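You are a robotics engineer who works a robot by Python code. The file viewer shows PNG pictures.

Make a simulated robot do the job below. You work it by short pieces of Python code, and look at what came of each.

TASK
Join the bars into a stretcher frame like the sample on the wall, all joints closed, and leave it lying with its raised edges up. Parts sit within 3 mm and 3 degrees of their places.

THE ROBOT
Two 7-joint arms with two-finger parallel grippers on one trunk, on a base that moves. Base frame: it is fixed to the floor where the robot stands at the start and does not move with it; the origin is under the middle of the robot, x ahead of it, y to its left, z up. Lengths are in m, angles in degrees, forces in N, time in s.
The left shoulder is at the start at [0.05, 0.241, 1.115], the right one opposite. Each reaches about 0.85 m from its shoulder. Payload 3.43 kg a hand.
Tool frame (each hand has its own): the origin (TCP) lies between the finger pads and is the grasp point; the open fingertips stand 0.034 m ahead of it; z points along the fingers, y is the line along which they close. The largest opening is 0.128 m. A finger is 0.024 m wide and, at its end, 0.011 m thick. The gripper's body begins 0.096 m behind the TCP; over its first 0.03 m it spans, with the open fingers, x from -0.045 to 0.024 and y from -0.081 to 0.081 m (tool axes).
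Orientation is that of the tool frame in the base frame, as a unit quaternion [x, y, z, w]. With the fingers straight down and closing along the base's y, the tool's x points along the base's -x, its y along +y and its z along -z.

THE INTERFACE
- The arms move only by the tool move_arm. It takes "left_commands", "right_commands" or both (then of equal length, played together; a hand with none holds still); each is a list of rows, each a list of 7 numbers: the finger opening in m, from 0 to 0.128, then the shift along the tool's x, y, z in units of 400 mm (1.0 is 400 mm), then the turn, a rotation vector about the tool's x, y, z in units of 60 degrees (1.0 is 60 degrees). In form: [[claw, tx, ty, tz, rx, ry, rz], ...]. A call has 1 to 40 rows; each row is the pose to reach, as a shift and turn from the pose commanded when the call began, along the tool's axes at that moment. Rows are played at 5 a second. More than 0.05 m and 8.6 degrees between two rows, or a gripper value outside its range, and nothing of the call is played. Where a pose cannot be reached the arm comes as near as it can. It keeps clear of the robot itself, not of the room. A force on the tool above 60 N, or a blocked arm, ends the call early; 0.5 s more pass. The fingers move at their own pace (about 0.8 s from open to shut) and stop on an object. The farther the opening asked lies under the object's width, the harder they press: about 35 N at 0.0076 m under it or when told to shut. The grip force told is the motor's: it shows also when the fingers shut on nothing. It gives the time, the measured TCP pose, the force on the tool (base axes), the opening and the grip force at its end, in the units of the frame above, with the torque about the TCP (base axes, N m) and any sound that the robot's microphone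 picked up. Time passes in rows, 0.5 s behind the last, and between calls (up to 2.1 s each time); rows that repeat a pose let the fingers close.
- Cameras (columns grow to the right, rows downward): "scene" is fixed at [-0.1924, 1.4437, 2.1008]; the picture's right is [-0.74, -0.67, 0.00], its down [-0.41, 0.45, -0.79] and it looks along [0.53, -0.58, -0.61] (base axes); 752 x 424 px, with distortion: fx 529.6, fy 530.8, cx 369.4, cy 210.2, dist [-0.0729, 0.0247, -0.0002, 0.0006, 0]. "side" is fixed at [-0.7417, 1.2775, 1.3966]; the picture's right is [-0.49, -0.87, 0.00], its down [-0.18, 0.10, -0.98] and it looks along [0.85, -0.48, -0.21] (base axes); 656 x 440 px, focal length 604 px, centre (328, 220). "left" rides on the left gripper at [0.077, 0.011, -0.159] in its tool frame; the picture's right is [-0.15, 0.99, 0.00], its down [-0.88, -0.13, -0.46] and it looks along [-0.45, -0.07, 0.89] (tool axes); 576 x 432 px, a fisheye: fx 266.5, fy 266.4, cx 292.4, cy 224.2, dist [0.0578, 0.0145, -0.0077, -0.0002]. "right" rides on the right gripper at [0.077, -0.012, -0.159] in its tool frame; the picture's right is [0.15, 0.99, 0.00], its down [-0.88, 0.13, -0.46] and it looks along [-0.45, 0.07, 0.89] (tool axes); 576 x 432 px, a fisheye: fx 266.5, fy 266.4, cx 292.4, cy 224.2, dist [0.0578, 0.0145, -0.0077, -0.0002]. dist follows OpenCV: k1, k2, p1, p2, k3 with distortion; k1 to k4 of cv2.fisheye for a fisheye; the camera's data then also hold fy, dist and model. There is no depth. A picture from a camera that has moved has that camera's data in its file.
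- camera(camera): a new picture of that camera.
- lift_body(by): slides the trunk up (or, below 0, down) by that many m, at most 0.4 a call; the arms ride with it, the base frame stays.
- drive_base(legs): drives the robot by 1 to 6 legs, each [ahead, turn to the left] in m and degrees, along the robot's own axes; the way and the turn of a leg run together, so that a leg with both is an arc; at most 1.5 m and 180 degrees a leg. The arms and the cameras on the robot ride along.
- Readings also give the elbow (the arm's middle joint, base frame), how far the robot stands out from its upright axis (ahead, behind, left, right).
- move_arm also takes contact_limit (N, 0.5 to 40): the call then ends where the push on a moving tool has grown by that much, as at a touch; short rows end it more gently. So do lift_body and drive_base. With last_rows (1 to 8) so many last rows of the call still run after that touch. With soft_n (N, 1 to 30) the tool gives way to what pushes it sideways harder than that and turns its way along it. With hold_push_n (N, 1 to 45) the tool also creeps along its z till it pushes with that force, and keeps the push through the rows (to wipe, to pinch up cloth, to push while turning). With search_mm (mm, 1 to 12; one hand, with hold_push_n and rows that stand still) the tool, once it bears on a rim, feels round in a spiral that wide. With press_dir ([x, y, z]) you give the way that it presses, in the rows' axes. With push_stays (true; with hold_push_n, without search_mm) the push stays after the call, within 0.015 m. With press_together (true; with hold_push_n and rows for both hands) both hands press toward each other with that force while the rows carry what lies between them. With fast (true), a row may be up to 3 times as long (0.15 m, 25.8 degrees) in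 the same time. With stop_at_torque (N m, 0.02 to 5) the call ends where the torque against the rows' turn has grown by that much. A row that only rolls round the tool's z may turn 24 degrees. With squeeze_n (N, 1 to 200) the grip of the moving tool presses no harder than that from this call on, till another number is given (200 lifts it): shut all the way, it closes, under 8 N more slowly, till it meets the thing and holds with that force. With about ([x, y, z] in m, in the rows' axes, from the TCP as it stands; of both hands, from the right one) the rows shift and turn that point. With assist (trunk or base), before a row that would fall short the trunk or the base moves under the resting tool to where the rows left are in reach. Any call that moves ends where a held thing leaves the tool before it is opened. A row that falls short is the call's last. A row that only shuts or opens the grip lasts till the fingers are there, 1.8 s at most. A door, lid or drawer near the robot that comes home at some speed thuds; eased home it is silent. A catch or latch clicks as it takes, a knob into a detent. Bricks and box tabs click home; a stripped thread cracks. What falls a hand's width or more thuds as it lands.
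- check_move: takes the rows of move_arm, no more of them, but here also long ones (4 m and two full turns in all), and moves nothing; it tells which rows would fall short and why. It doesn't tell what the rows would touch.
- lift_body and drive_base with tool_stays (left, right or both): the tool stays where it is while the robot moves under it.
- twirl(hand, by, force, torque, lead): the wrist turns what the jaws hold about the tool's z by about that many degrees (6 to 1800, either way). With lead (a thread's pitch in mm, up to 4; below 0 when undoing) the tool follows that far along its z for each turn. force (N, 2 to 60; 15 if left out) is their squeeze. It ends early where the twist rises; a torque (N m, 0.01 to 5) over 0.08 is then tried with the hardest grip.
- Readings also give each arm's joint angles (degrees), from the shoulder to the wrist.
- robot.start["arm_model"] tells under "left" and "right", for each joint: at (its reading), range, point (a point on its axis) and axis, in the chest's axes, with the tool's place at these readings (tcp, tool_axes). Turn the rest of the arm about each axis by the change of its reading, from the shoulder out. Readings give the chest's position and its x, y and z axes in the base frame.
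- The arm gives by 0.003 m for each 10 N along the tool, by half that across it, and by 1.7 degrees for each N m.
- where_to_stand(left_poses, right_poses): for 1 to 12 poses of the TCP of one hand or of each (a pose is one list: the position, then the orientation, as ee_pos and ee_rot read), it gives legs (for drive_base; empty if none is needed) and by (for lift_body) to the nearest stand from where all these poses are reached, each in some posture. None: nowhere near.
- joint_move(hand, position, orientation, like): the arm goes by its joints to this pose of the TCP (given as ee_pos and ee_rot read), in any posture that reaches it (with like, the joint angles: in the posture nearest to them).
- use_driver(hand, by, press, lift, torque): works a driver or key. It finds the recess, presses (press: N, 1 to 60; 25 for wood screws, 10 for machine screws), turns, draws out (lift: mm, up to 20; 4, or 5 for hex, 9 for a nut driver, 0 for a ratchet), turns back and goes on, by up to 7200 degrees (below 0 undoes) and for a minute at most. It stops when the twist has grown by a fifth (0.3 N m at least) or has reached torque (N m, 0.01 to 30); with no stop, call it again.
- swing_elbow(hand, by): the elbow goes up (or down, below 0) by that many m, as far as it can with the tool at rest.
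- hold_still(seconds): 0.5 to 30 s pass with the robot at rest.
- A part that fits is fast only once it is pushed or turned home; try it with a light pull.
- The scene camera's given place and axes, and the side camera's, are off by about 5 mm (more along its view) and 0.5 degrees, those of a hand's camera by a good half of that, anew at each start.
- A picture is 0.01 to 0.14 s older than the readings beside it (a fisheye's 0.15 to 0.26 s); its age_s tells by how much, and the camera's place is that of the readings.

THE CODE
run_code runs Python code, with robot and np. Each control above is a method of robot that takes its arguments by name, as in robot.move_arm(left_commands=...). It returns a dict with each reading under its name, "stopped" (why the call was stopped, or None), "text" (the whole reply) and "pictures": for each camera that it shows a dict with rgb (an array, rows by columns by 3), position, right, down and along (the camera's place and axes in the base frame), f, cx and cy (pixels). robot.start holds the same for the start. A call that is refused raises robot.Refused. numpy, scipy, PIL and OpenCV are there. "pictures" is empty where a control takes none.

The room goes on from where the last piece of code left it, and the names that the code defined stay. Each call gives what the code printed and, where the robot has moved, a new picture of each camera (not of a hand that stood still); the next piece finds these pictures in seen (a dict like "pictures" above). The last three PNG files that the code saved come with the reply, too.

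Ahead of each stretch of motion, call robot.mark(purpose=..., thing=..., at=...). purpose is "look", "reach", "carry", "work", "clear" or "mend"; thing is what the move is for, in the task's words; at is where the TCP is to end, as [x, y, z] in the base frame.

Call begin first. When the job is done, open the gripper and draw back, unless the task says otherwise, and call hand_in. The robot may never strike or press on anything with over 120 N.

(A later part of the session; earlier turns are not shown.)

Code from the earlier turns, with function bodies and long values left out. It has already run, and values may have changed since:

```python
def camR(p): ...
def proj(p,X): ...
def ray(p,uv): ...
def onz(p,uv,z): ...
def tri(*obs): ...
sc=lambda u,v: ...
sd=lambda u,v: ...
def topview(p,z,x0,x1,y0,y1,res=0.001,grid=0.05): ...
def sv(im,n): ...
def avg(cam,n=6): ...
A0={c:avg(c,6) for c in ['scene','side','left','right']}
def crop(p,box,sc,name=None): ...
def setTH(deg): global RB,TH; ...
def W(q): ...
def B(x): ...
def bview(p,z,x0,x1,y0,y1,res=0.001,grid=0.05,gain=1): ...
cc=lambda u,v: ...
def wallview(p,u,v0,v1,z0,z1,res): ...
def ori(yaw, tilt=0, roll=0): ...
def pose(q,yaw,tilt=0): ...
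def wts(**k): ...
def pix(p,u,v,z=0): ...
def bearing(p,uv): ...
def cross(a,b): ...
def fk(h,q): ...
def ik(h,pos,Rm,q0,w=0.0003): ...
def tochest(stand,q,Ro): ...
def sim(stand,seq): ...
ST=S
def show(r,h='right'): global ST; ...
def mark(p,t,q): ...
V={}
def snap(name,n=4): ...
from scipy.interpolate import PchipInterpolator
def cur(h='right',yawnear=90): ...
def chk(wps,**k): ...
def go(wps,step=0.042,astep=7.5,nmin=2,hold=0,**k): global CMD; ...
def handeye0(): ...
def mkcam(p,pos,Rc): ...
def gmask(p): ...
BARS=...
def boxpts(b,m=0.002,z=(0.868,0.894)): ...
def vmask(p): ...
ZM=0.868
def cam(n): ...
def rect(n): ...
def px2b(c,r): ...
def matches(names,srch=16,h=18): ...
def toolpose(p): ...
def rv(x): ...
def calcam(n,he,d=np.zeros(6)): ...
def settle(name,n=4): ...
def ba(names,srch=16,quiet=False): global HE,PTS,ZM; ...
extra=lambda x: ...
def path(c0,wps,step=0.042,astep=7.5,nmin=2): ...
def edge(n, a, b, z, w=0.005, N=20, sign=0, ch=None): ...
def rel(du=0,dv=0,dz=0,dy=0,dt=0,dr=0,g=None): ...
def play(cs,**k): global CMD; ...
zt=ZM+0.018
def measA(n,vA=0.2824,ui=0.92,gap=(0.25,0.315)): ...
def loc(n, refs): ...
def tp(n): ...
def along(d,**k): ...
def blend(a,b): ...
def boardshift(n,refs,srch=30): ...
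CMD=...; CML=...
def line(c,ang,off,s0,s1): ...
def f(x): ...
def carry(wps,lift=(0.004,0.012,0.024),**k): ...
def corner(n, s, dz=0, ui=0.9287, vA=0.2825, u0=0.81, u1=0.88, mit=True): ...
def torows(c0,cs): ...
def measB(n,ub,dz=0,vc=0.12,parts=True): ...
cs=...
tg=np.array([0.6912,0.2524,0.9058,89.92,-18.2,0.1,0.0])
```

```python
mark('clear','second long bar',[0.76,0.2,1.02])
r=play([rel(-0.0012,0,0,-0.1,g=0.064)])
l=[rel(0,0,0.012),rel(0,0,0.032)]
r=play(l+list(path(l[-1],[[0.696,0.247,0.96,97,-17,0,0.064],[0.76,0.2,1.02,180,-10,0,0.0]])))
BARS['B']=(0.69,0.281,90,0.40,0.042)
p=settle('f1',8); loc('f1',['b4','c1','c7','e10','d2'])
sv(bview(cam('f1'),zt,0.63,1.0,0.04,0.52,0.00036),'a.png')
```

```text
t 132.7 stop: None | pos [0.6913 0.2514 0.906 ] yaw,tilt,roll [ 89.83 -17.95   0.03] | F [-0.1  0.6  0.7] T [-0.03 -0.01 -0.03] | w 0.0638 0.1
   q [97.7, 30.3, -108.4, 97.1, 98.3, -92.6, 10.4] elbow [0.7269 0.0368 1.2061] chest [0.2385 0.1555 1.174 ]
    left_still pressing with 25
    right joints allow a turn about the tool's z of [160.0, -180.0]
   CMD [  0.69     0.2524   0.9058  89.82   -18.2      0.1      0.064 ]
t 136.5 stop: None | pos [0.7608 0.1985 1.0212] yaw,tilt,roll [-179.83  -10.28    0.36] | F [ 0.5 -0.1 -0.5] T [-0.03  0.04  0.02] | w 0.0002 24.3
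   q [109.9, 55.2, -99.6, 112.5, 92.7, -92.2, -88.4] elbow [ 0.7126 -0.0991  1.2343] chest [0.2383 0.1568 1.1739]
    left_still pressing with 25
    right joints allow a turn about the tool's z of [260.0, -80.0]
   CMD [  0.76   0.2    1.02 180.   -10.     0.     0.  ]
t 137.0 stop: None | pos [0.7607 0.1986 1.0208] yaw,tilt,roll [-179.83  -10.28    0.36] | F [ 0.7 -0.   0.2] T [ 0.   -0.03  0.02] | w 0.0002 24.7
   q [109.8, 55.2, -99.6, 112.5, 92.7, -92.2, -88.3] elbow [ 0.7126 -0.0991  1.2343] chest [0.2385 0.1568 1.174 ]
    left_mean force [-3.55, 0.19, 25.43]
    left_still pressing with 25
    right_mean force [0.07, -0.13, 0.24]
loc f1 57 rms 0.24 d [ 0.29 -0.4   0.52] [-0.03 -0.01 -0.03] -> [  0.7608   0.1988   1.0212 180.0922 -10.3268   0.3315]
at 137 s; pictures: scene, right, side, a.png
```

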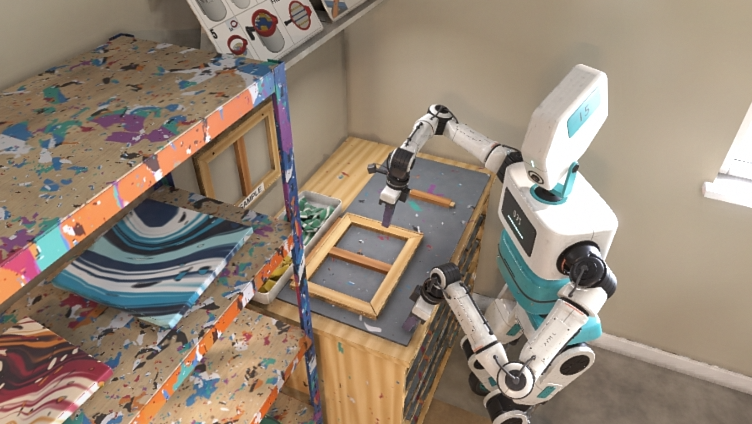

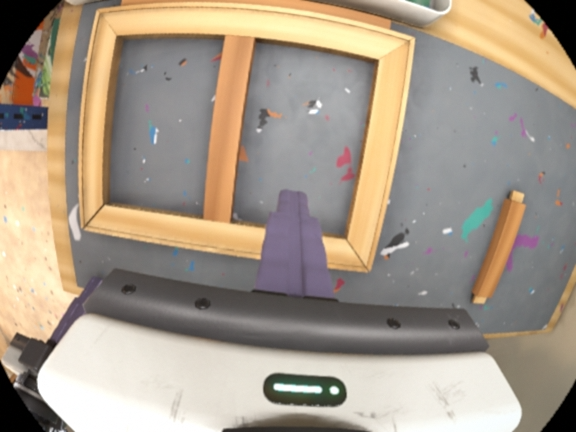

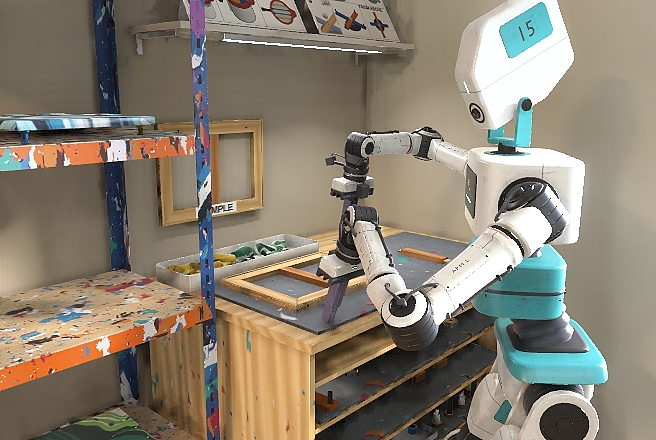

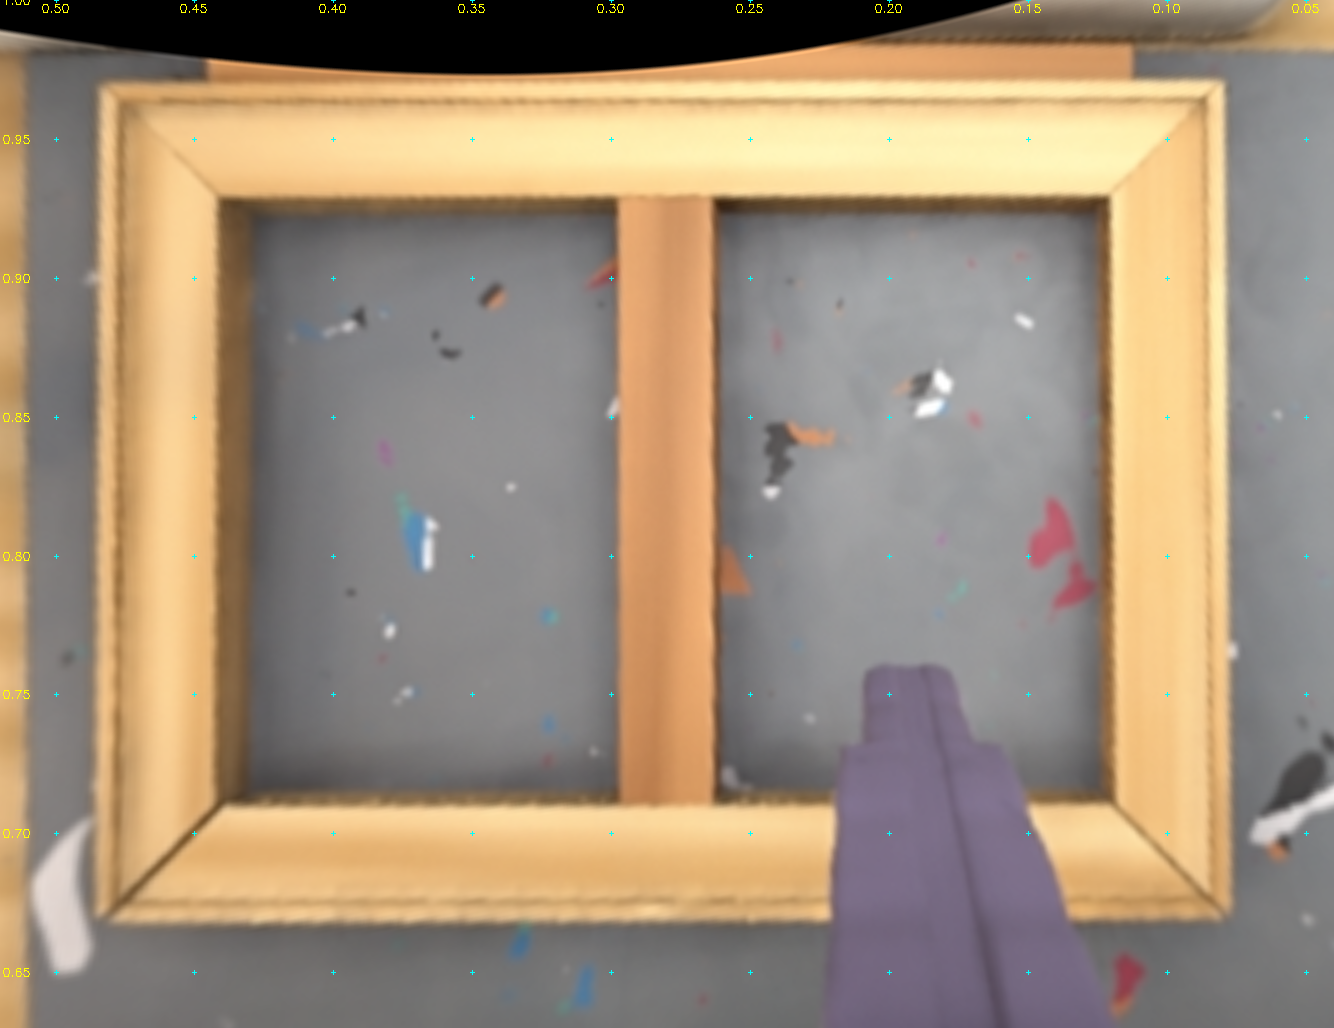

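```python
def measF(n):
    o={}
    for k,a,b,s,z in[('A r',(0.929,0.13),(0.929,0.2),-1,zt),('A l',(0.929,0.36),(0.929,0.43),-1,zt),('B r',(0.71,0.125),(0.71,0.145),1,zt),('B m',(0.71,0.225),(0.71,0.258),1,zt),('B l',(0.71,0.37),(0.71,0.43),1,zt),
        ('C near',(0.72,0.12),(0.76,0.12),-1,zt),('C far',(0.88,0.12),(0.92,0.12),-1,zt),('D near',(0.72,0.442),(0.76,0.442),1,zt),('D far',(0.88,0.442),(0.92,0.442),1,zt),
        ('Co near',(0.68,0.079),(0.74,0.079),1,zt+0.0035),('Co far',(0.90,0.08),(0.96,0.08),1,zt+0.0035),('Do near',(0.71,0.482),(0.75,0.482),-1,zt+0.0035),('Do far',(0.905,0.481),(0.96,0.481),-1,zt+0.0035),
        ('Bo r',(0.67,0.09),(0.67,0.13),-1,zt+0.0035),('Bo l',(0.67,0.40),(0.67,0.47),-1,zt+0.0035),('Ao r',(0.97,0.087),(0.97,0.108),1,zt+0.0035),('Ao l',(0.97,0.45),(0.97,0.475),1,zt+0.0035),
        ('E near l',(0.72,0.297),(0.76,0.297),-1,zt),('E far l',(0.88,0.297),(0.92,0.297),-1,zt)]:
        e=edge(n,a,b,z,w=0.004,sign=s); print(k,np.round(e[:2]*1e3,1),round(e[3],2))
measF('f1')
sv(np.vstack([np.hstack([bview(cam('f1'),zt,u-0.04,u+0.04,v-0.045,v+0.045,0.00016,0)[:499,:560] for v in(0.46,0.10)]) for u in(0.95,0.69)]),'a.png')
```

```text
A r [929.6 165. ] 0.09
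A l [929.3 395. ] 0.15
B r [710.7 135. ] 0.08
B m [710.3 241.5] 0.16
B l [709.7 400. ] 0.2
C near [740.  118.8] 0.1
C far [900.  120.2] 0.09
D near [740.  443.5] 0.08
D far [900.  442.1] 0.22
Co near [710.   78.7] 0.13
Co far [930.   80.6] 0.11
Do near [730.  482.2] 0.43
Do far [932.5 481.1] 0.26
Bo r [670.7 110. ] 0.19
Bo l [669.8 435. ] 0.13
Ao r [969.5  97.5] 0.09
Ao l [968.5 462.5] 0.24
E near l [740.  297.2] 0.18
E far l [900.  297.5] 0.09
at 137 s; pictures: a.png
```

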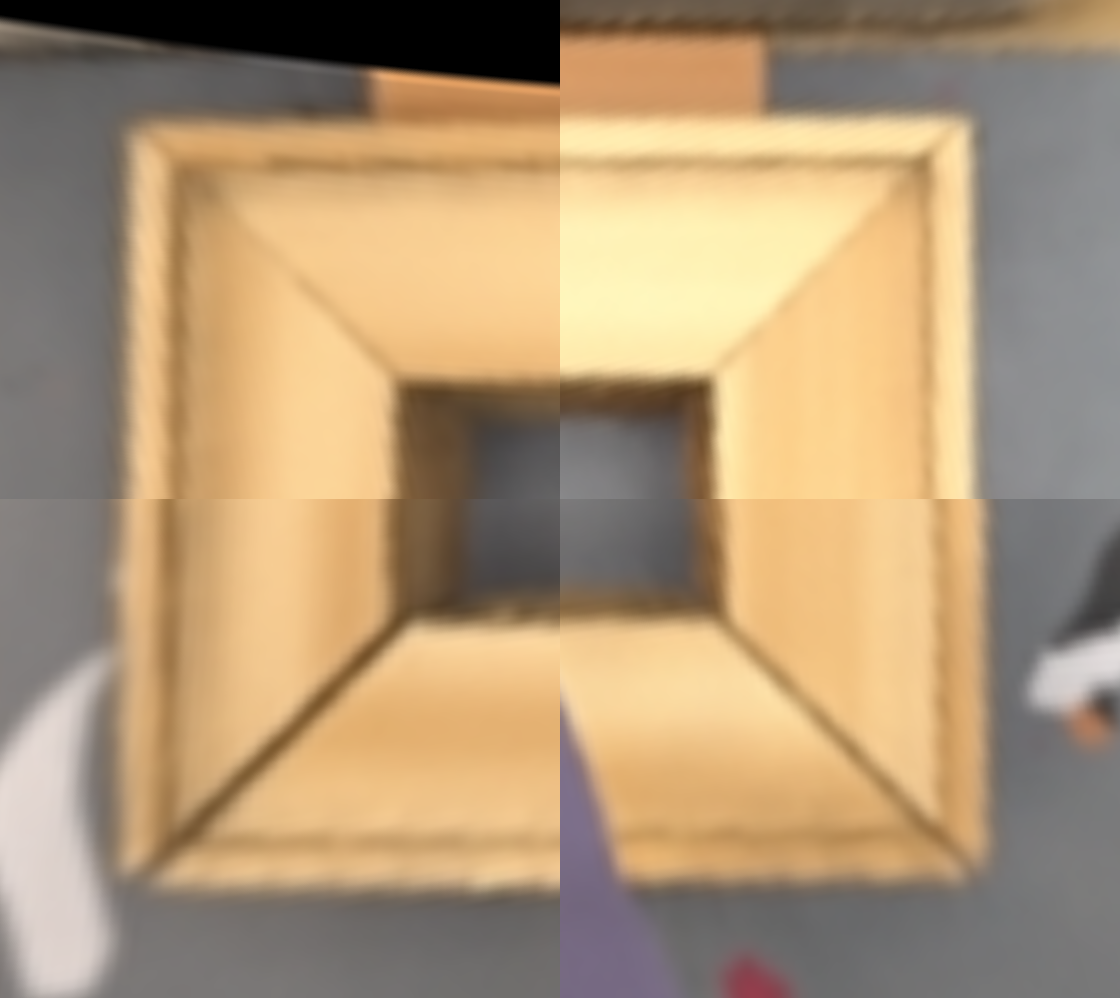

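```python
def resample(c0,cs,n):
    P=np.vstack([c0,cs]); f=PchipInterpolator(np.linspace(0,1,len(P)),P); return list(f(np.arange(1,n+1)/n))
def play2(cl,cr,**k):
    global CMD,CML
    n=max(len(cl),len(cr)); cl=resample(CML,cl,n); cr=resample(CMD,cr,n)
    lr=torows(CML,cl); rr=torows(CMD,cr); t=robot.check_move(left_commands=lr,right_commands=rr)['text']
    if 'every row is in reach' not in t: raise RuntimeError(t)
    r=robot.move_arm(left_commands=lr,right_commands=rr,**k); show(r,'left'); show(r)
    if r['stopped'] or any('out of reach' in x for x in r):
        CML=cur('left',0); CML[6]=cl[-1][6]; CMD=cur(yawnear=180); CMD[6]=cr[-1][6]
    else: CML=np.array(cl[-1]); CMD=np.array(cr[-1])
    return r
CML=cur('left',0); CML[4]=20; print(CML)
cl=path(CML,[[0.572,0.480,0.935,0,20,0,0],[0.65,0.505,0.945,0,20,0,0],[0.722,0.505,0.922,0,20,0,0]],step=0.03)
cr=path(CMD,[[0.733,0.062,0.955,180,-15,0,0],[0.728,0.059,0.913,180,-16,0,0]],step=0.035)
mark('reach','short bars',[0.728,0.059,0.913])
r=play2(cl,cr)
p=settle('f2'); loc('f2',['f1','c1','c7','d2']); show(ST,'left')
pl=avg('left',4)
sv(bview(cam('f2'),zt,0.64,0.85,0.0,0.25,0.00025),'a.png')
sv(bview(pl,zt+0.003,0.6,0.80,0.33,0.58,0.00025),'b.png')
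```

```text
[ 0.5672  0.4742  0.9049  0.0065 20.     -0.3769  0.    ]
t 139.7 stop: None | pos [0.7213 0.5024 0.9068] yaw,tilt,roll [ 0.11 19.78  0.3 ] | F [-0.5 -0.2  0.2] T [-0.   -0.04  0.02] | w 0.0 26.5
   q [64.5, 7.4, -56.6, 71.8, 50.2, -88.1, 15.1] elbow [0.3592 0.5678 1.053 ] chest [0.2406 0.1574 1.1732]
    left joints allow a turn about the tool's z of [190.0, -180.0]
    right joints allow a turn about the tool's z of [260.0, -80.0]
t 139.7 stop: None | pos [0.7314 0.0594 0.9122] yaw,tilt,roll [-179.69  -15.95    0.03] | F [-0.3 -0.1  0.2] T [ 0.01 -0.06 -0.01] | w 0.0002 24.2
   q [98.3, 86.6, -107.1, 137.9, 67.7, -83.0, -91.2] elbow [ 0.6306 -0.2366  1.1767] chest [0.2406 0.1574 1.1732]
    left joints allow a turn about the tool's z of [190.0, -180.0]
    right joints allow a turn about the tool's z of [260.0, -80.0]
t 140.2 stop: None | pos [0.7315 0.0594 0.9122] yaw,tilt,roll [-179.81  -15.96    0.05] | F [-0.3 -0.5 -0.4] T [-0.01  0.01 -0.02] | w 0.0002 24.2
   q [98.3, 86.6, -107.1, 137.9, 67.7, -83.0, -91.2] elbow [ 0.6306 -0.2366  1.1767] chest [0.2406 0.1574 1.1732]
    left_mean force [0.01, 0.17, 0.12]
    right_mean force [0.13, 0.26, -0.24]
loc f2 62 rms 0.15 d [-0.01 -0.59  0.64] [ 0.1  -0.05  0.04] -> [  0.7313   0.059    0.9127 180.2379 -15.9655   0.1942]
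t 140.2 stop: None | pos [0.7212 0.5025 0.9067] yaw,tilt,roll [ 0.11 19.63  0.4 ] | F [-0.3  0.4  0. ] T [0.02 0.   0.  ] | w 0.0 26.5
   q [64.5, 7.4, -56.6, 71.8, 50.2, -88.1, 15.1] elbow [0.3592 0.5678 1.053 ] chest [0.2406 0.1574 1.1732]
    left_mean force [0.01, 0.17, 0.12]
    right_mean force [0.13, 0.26, -0.24]
at 140 s; pictures: scene, right, left, side, a.png, b.png
```

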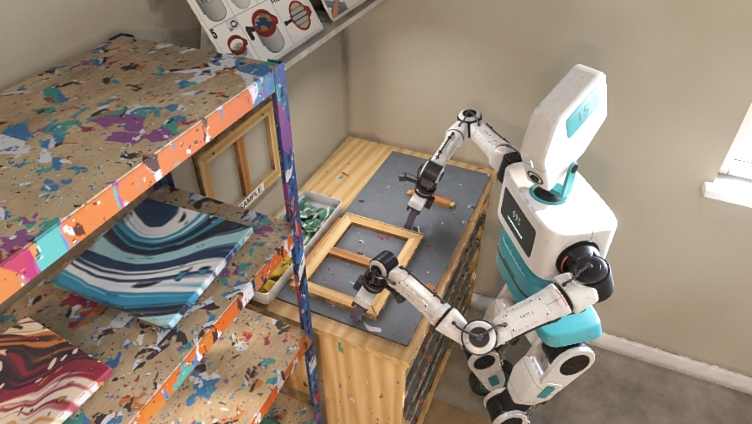

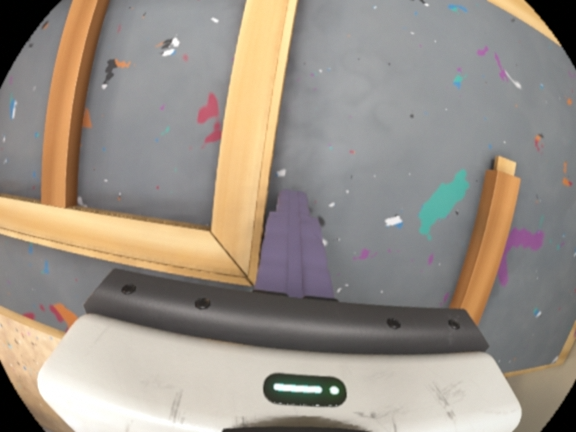

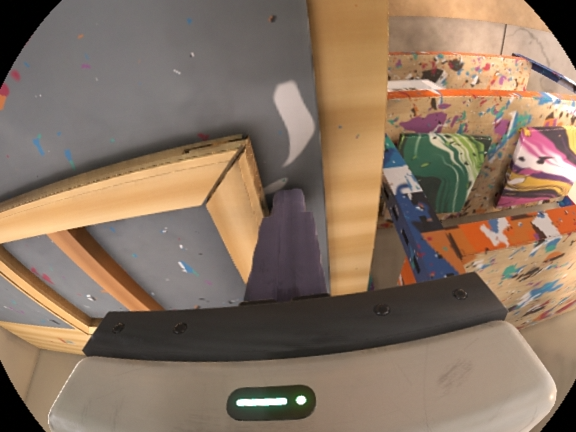

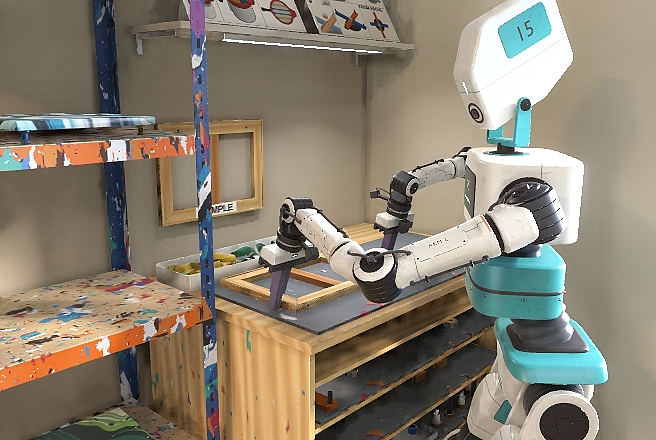

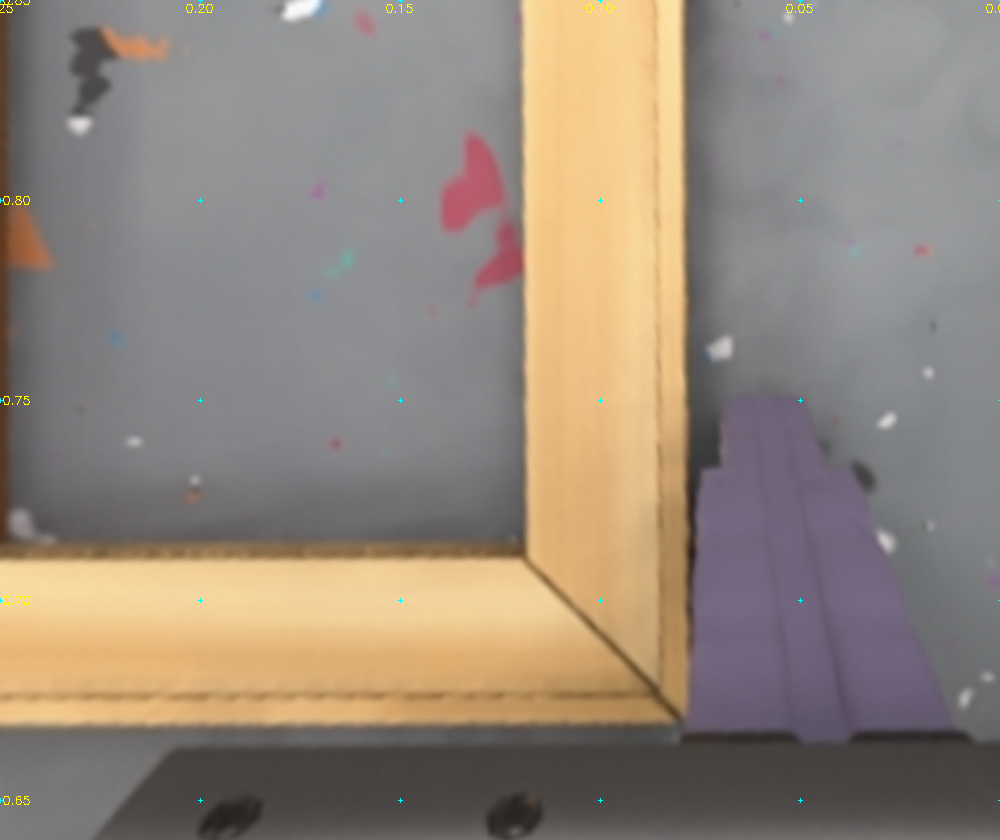

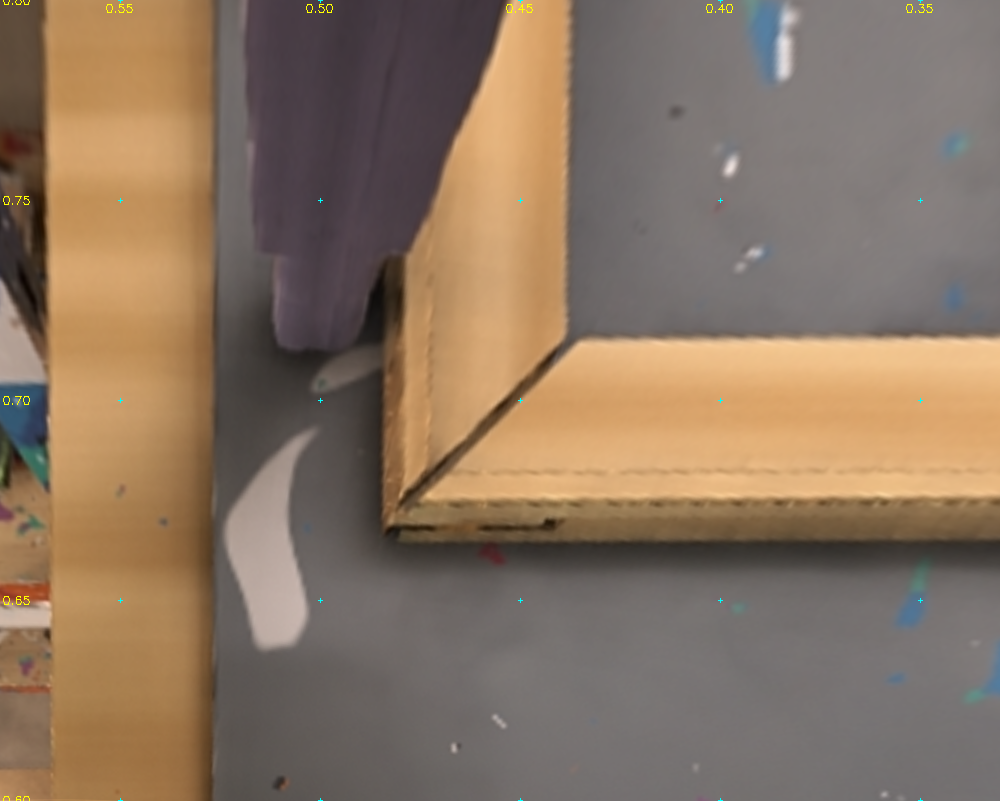

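```python
mark('work','short bars',[0.731,0.069,0.910])
fs=(0.2,0.45,0.7,0.87,1)
r=play2([CML+np.array([0,-0.0092*f,0.0025*min(1,2*f),0,0,0,0]) for f in fs],[rel(0,0.0093*f,-0.002*min(1,2*f)) for f in fs],contact_limit=6)
def look2(n):
    global pl
    p=settle(n); loc(n,['f1','f2','c1']); show(ST,'left'); pl=avg('left',4)
    print('C',edge(n,(0.72,0.12),(0.86,0.12),zt,w=0.004,sign=-1),'B',edge(n,(0.67,0.09),(0.67,0.25),zt+0.0035,w=0.004,sign=-1),'E',edge(n,(0.72,0.297),(0.80,0.297),zt,w=0.004,sign=-1))
    sv(np.hstack([bview(pl,zt+0.003,0.64,0.78,0.38,0.53,0.00022)[:636],bview(cam(n),zt,0.64,0.78,0.03,0.18,0.00022)[:636]]),'a.png')
look2('f3')
```

```text
t 141.5 stop: None | pos [0.7221 0.4954 0.9099] yaw,tilt,roll [ 0.11 19.66  0.28] | F [-0.5 -0.2  0. ] T [-0.02  0.03  0.01] | w 0.0 26.6
   q [64.7, 6.7, -56.7, 72.2, 49.9, -88.6, 16.1] elbow [0.3607 0.5654 1.0531] chest [0.2407 0.1575 1.1732]
    left joints allow a turn about the tool's z of [190.0, -180.0]
    right joints allow a turn about the tool's z of [260.0, -80.0]
t 141.5 stop: None | pos [0.7298 0.0668 0.9101] yaw,tilt,roll [-179.81  -15.96    0.05] | F [-0.2  0.1  0.1] T [-0.05  0.01 -0.03] | w 0.0002 24.4
   q [97.9, 84.7, -107.0, 137.5, 67.6, -83.0, -89.6] elbow [ 0.6398 -0.2308  1.1756] chest [0.2407 0.1575 1.1732]
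    left joints allow a turn about the tool's z of [190.0, -180.0]
    right joints allow a turn about the tool's z of [260.0, -80.0]
t 142.0 stop: None | pos [0.7298 0.0668 0.9101] yaw,tilt,roll [-179.69  -15.95    0.03] | F [-0.5 -0.6  0.8] T [-0.02 -0.03  0.03] | w 0.0002 24.3
   q [97.9, 84.7, -107.0, 137.5, 67.6, -83.0, -89.6] elbow [ 0.6398 -0.2308  1.1756] chest [0.2406 0.1574 1.1732]
    left_mean force [-0.12, 0.06, -0.05]
    right_mean force [-0.28, 0.08, 0.2]
loc f3 75 rms 0.09 d [ 0.47 -0.34  1.06] [ 0.11  0.02 -0.02] -> [  0.7305   0.0666   0.9116 180.2363 -15.9533   0.183 ]
t 142.0 stop: None | pos [0.7221 0.4954 0.91  ] yaw,tilt,roll [-0.01 19.63  0.38] | F [-0.3 -0.1  0.6] T [0.   0.04 0.  ] | w 0.0 26.4
   q [64.7, 6.7, -56.7, 72.2, 49.9, -88.6, 16.1] elbow [0.3607 0.5654 1.0531] chest [0.2406 0.1574 1.1732]
    left_mean force [-0.12, 0.06, -0.05]
    right_mean force [-0.28, 0.08, 0.2]
C [0.79   0.119  0.5285 0.0824] B [ 0.6707  0.17   90.2077  0.0944] E [0.76   0.2967 0.2456 0.2104]
at 142 s; pictures: scene, right, left, side, a.png
```

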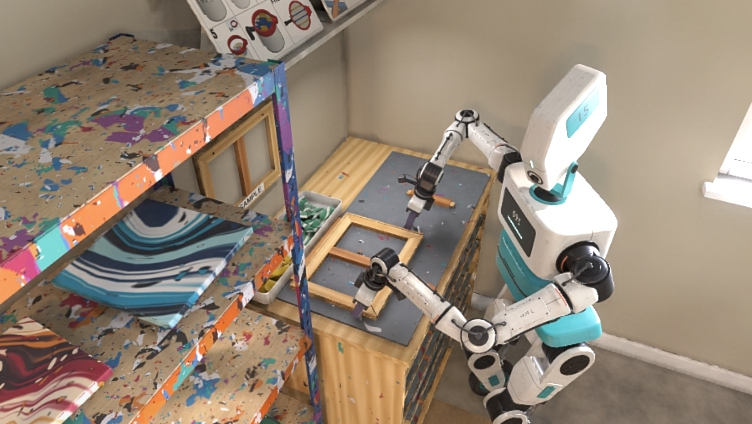

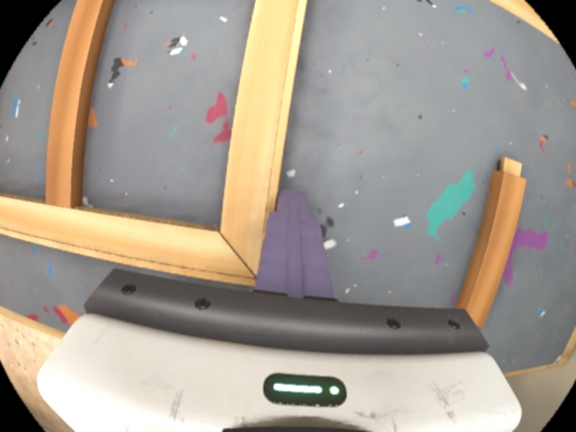

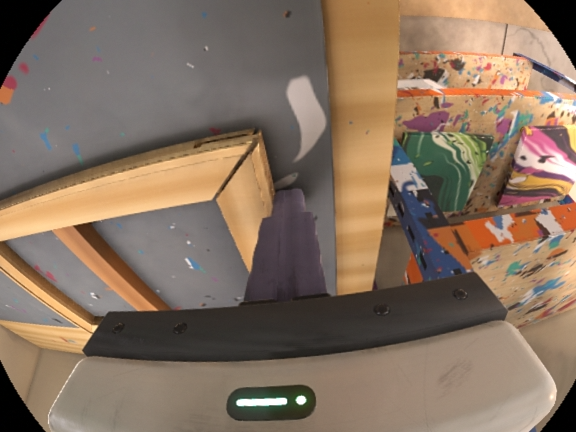

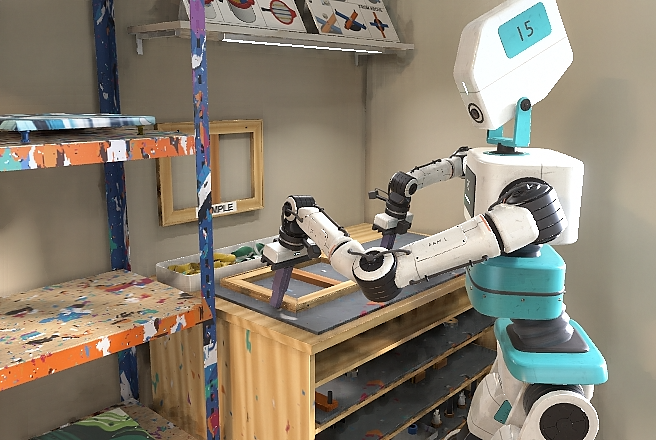

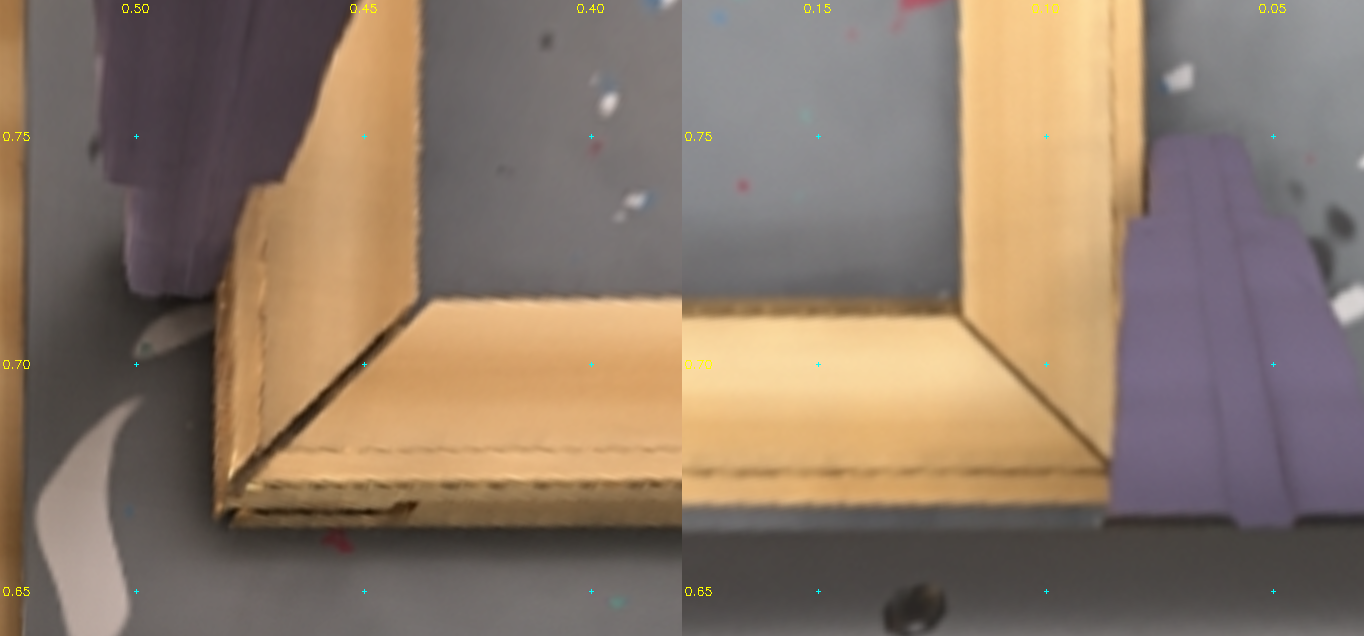

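```python
fs=(0.35,0.7,1)
r=play2([CML+np.array([0,-0.0046*f,0,0,0,0,0]) for f in fs],[rel(0,0.003*f) for f in fs],contact_limit=6)
look2('f4')
```

```text
t 142.9 stop: None | pos [0.7227 0.4914 0.9102] yaw,tilt,roll [ 0.25 19.64  0.42] | F [-0.   1.9  0.9] T [0.06 0.   0.03] | w 0.0 27.0
   q [64.6, 6.3, -56.9, 72.3, 49.6, -88.8, 16.7] elbow [0.364  0.5652 1.053 ] chest [0.2405 0.1574 1.1732]
    left joints allow a turn about the tool's z of [200.0, -170.0]
    right joints allow a turn about the tool's z of [260.0, -80.0]
t 142.9 stop: None | pos [0.7293 0.0708 0.9098] yaw,tilt,roll [-179.81  -16.07    0.03] | F [ 0.2 -2.7  1.1] T [-0.07 -0.03 -0.07] | w 0.0002 24.1
   q [97.6, 83.6, -107.0, 137.4, 67.5, -83.2, -88.6] elbow [ 0.6425 -0.2267  1.1777] chest [0.2405 0.1574 1.1732]
    left joints allow a turn about the tool's z of [200.0, -170.0]
    right joints allow a turn about the tool's z of [260.0, -80.0]
t 143.4 stop: None | pos [0.7293 0.0708 0.9098] yaw,tilt,roll [-179.79  -16.05   -0.09] | F [ 0.8 -2.6  1.2] T [-0.08 -0.01 -0.06] | w 0.0002 24.4
   q [97.6, 83.5, -107.0, 137.4, 67.5, -83.2, -88.5] elbow [ 0.6425 -0.2267  1.1777] chest [0.2406 0.1574 1.1732]
    left_mean force [-0.48, 2.25, 0.48]
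    right_mean force [1.26, -2.5, 0.56]
loc f4 76 rms 0.11 d [ 0.12 -0.45  0.74] [0.12 0.02 0.02] -> [  0.7297   0.0705   0.9109 180.1771 -15.9984   0.049 ]
t 143.4 stop: None | pos [0.7227 0.4913 0.9102] yaw,tilt,roll [ 0.23 19.66  0.31] | F [-0.2  2.3  0.4] T [0.08 0.01 0.06] | w 0.0 26.6
   q [64.7, 6.3, -56.9, 72.4, 49.6, -88.8, 16.7] elbow [0.364  0.5652 1.053 ] chest [0.2406 0.1574 1.1732]
    left_mean force [-0.48, 2.25, 0.48]
    right_mean force [1.26, -2.5, 0.56]
C [0.79   0.1206 0.152  0.0768] B [ 0.6704  0.17   90.1466  0.0824] E [0.76   0.2968 0.2051 0.21  ]
at 143 s; pictures: scene, right, left, side, a.png
```

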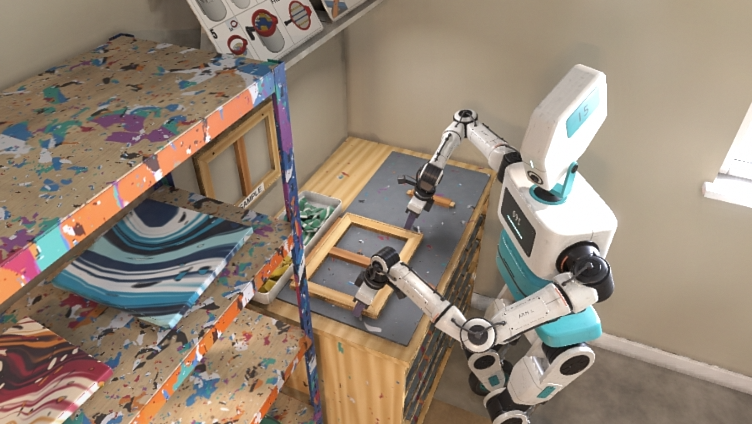

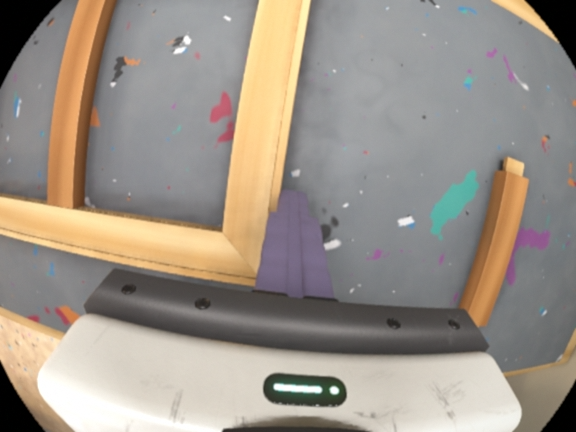

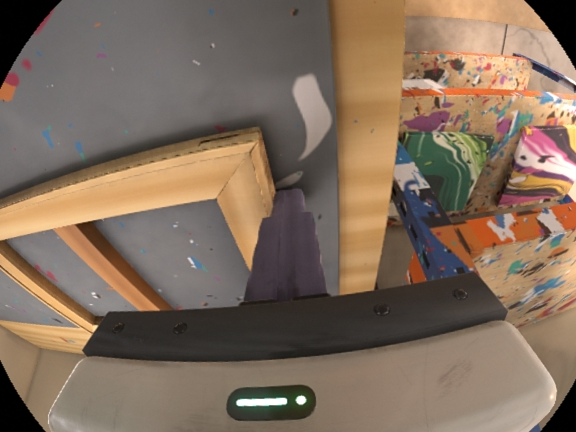

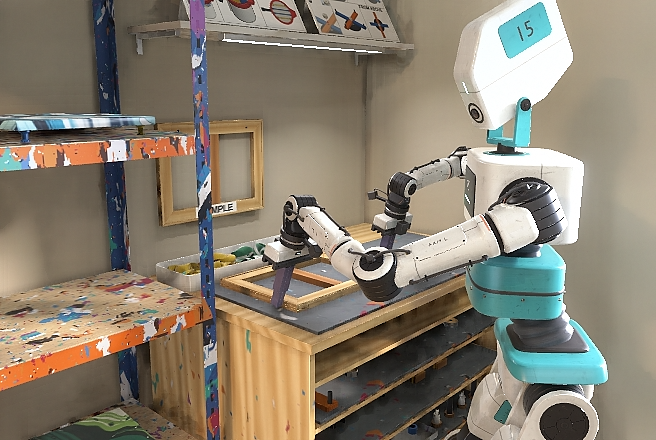

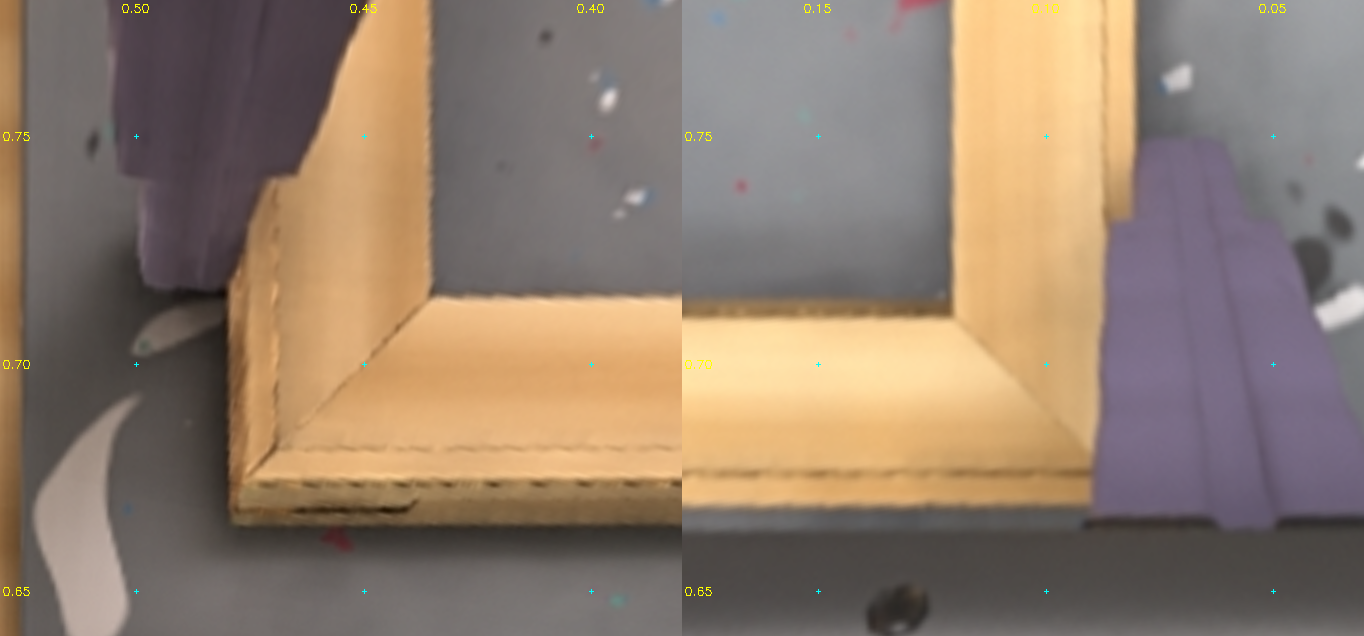

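```python
mark('clear','stretcher frame',[0.745,0.09,1.05])
l=[CML+np.array([0,0.003,0,0,0,0,0]),CML+np.array([0,0.009,0.004,0,0,0,0])]
cl=l+list(path(l[-1],[l[-1]+np.array([-0.004,0.008,0.045,0,0,0,0]),[0.66,0.51,1.06,0,20,0,0.10]],step=0.034))
l=[rel(0,-0.003),rel(0,-0.009,0.004)]
cr=l+list(path(l[-1],[l[-1]+np.array([0,-0.004,0.045,0,0,0,0]),[0.745,0.09,1.05,180,-12,0,0.10]],step=0.031))
print(len(cl),len(cr))
r=play2(cl,cr)
p=settle('f5',8); loc('f5',['f1','f2','c1']); measF('f5'); pl=avg('left',6)
sv(bview(cam('f5'),zt,0.63,1.0,0.04,0.52,0.00036),'a.png')
sv(bview(pl,zt+0.003,0.63,1.0,0.04,0.52,0.00036),'b.png')
A2=avg('scene',3)
sv(blend(bview(A0['scene'],ZM,0.45,1.25,-0.5,0.65,0.0009),bview(A2,ZM,0.45,1.25,-0.5,0.65,0.0009)),'c.png')
```

```text
9 10
t 145.9 stop: None | pos [0.6592 0.5092 1.0441] yaw,tilt,roll [ 0.33 19.9   0.24] | F [-0.2  0.1  0.2] T [ 0.   -0.02 -0.01] | w 0.1003 0.1
   q [76.6, 16.3, -53.6, 88.3, 64.8, -103.2, 24.3] elbow [0.3422 0.6156 1.1162] chest [0.2406 0.1569 1.1746]
    left joints allow a turn about the tool's z of [200.0, -150.0]
    right joints allow a turn about the tool's z of [260.0, -70.0]
t 145.9 stop: None | pos [0.7453 0.0882 1.0474] yaw,tilt,roll [179.76 -12.21   0.1 ] | F [ 0.8  0.6 -0.3] T [-0.02 -0.04  0.  ] | w 0.1003 0.0
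   q [114.2, 76.8, -94.0, 126.9, 94.0, -101.2, -95.2] elbow [ 0.6623 -0.2019  1.2105] chest [0.2406 0.1569 1.1746]
    left joints allow a turn about the tool's z of [200.0, -150.0]
    right joints allow a turn about the tool's z of [260.0, -70.0]
t 146.4 stop: None | pos [0.7453 0.0881 1.0471] yaw,tilt,roll [179.86 -12.22   0.2 ] | F [-0.1 -0.1  0.2] T [ 0.   -0.02 -0.01] | w 0.1003 0.1
   q [114.2, 76.9, -94.0, 127.0, 93.9, -101.2, -95.2] elbow [ 0.6635 -0.2024  1.2118] chest [0.2406 0.1569 1.1746]
    left_mean force [-0.09, -0.17, -0.13]
    right_mean force [-0.26, -0.09, -0.37]
loc f5 90 rms 0.12 d [ 0.   -0.88  1.65] [ 0.03 -0.03  0.05] -> [  0.7449   0.0878   1.0493 179.9414 -12.2391   0.227 ]
A r [929.5 165. ] 0.08
A l [929.3 395. ] 0.27
B r [710.4 135. ] 0.22
B m [710.2 241.5] 0.2
B l [709.9 400. ] 0.22
C near [740.  120.6] 0.16
C far [900.  120.9] 0.13
D near [740. 440.] 0.07
D far [900.  440.8] 0.44
Co near [710.   80.3] 0.09
Co far [930.   80.7] 0.12
Do near [730.  479.2] 0.06
Do far [932.5 480.3] 0.47
Bo r [670.4 110. ] 0.17
Bo l [669.5 435. ] 0.19
Ao r [969.4  97.5] 0.17
Ao l [968.5 462.5] 0.33
E near l [740.  296.9] 0.28
E far l [900.  297.4] 0.21
at 146 s; pictures: scene, right, left, side, a.png, b.png, c.png
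```

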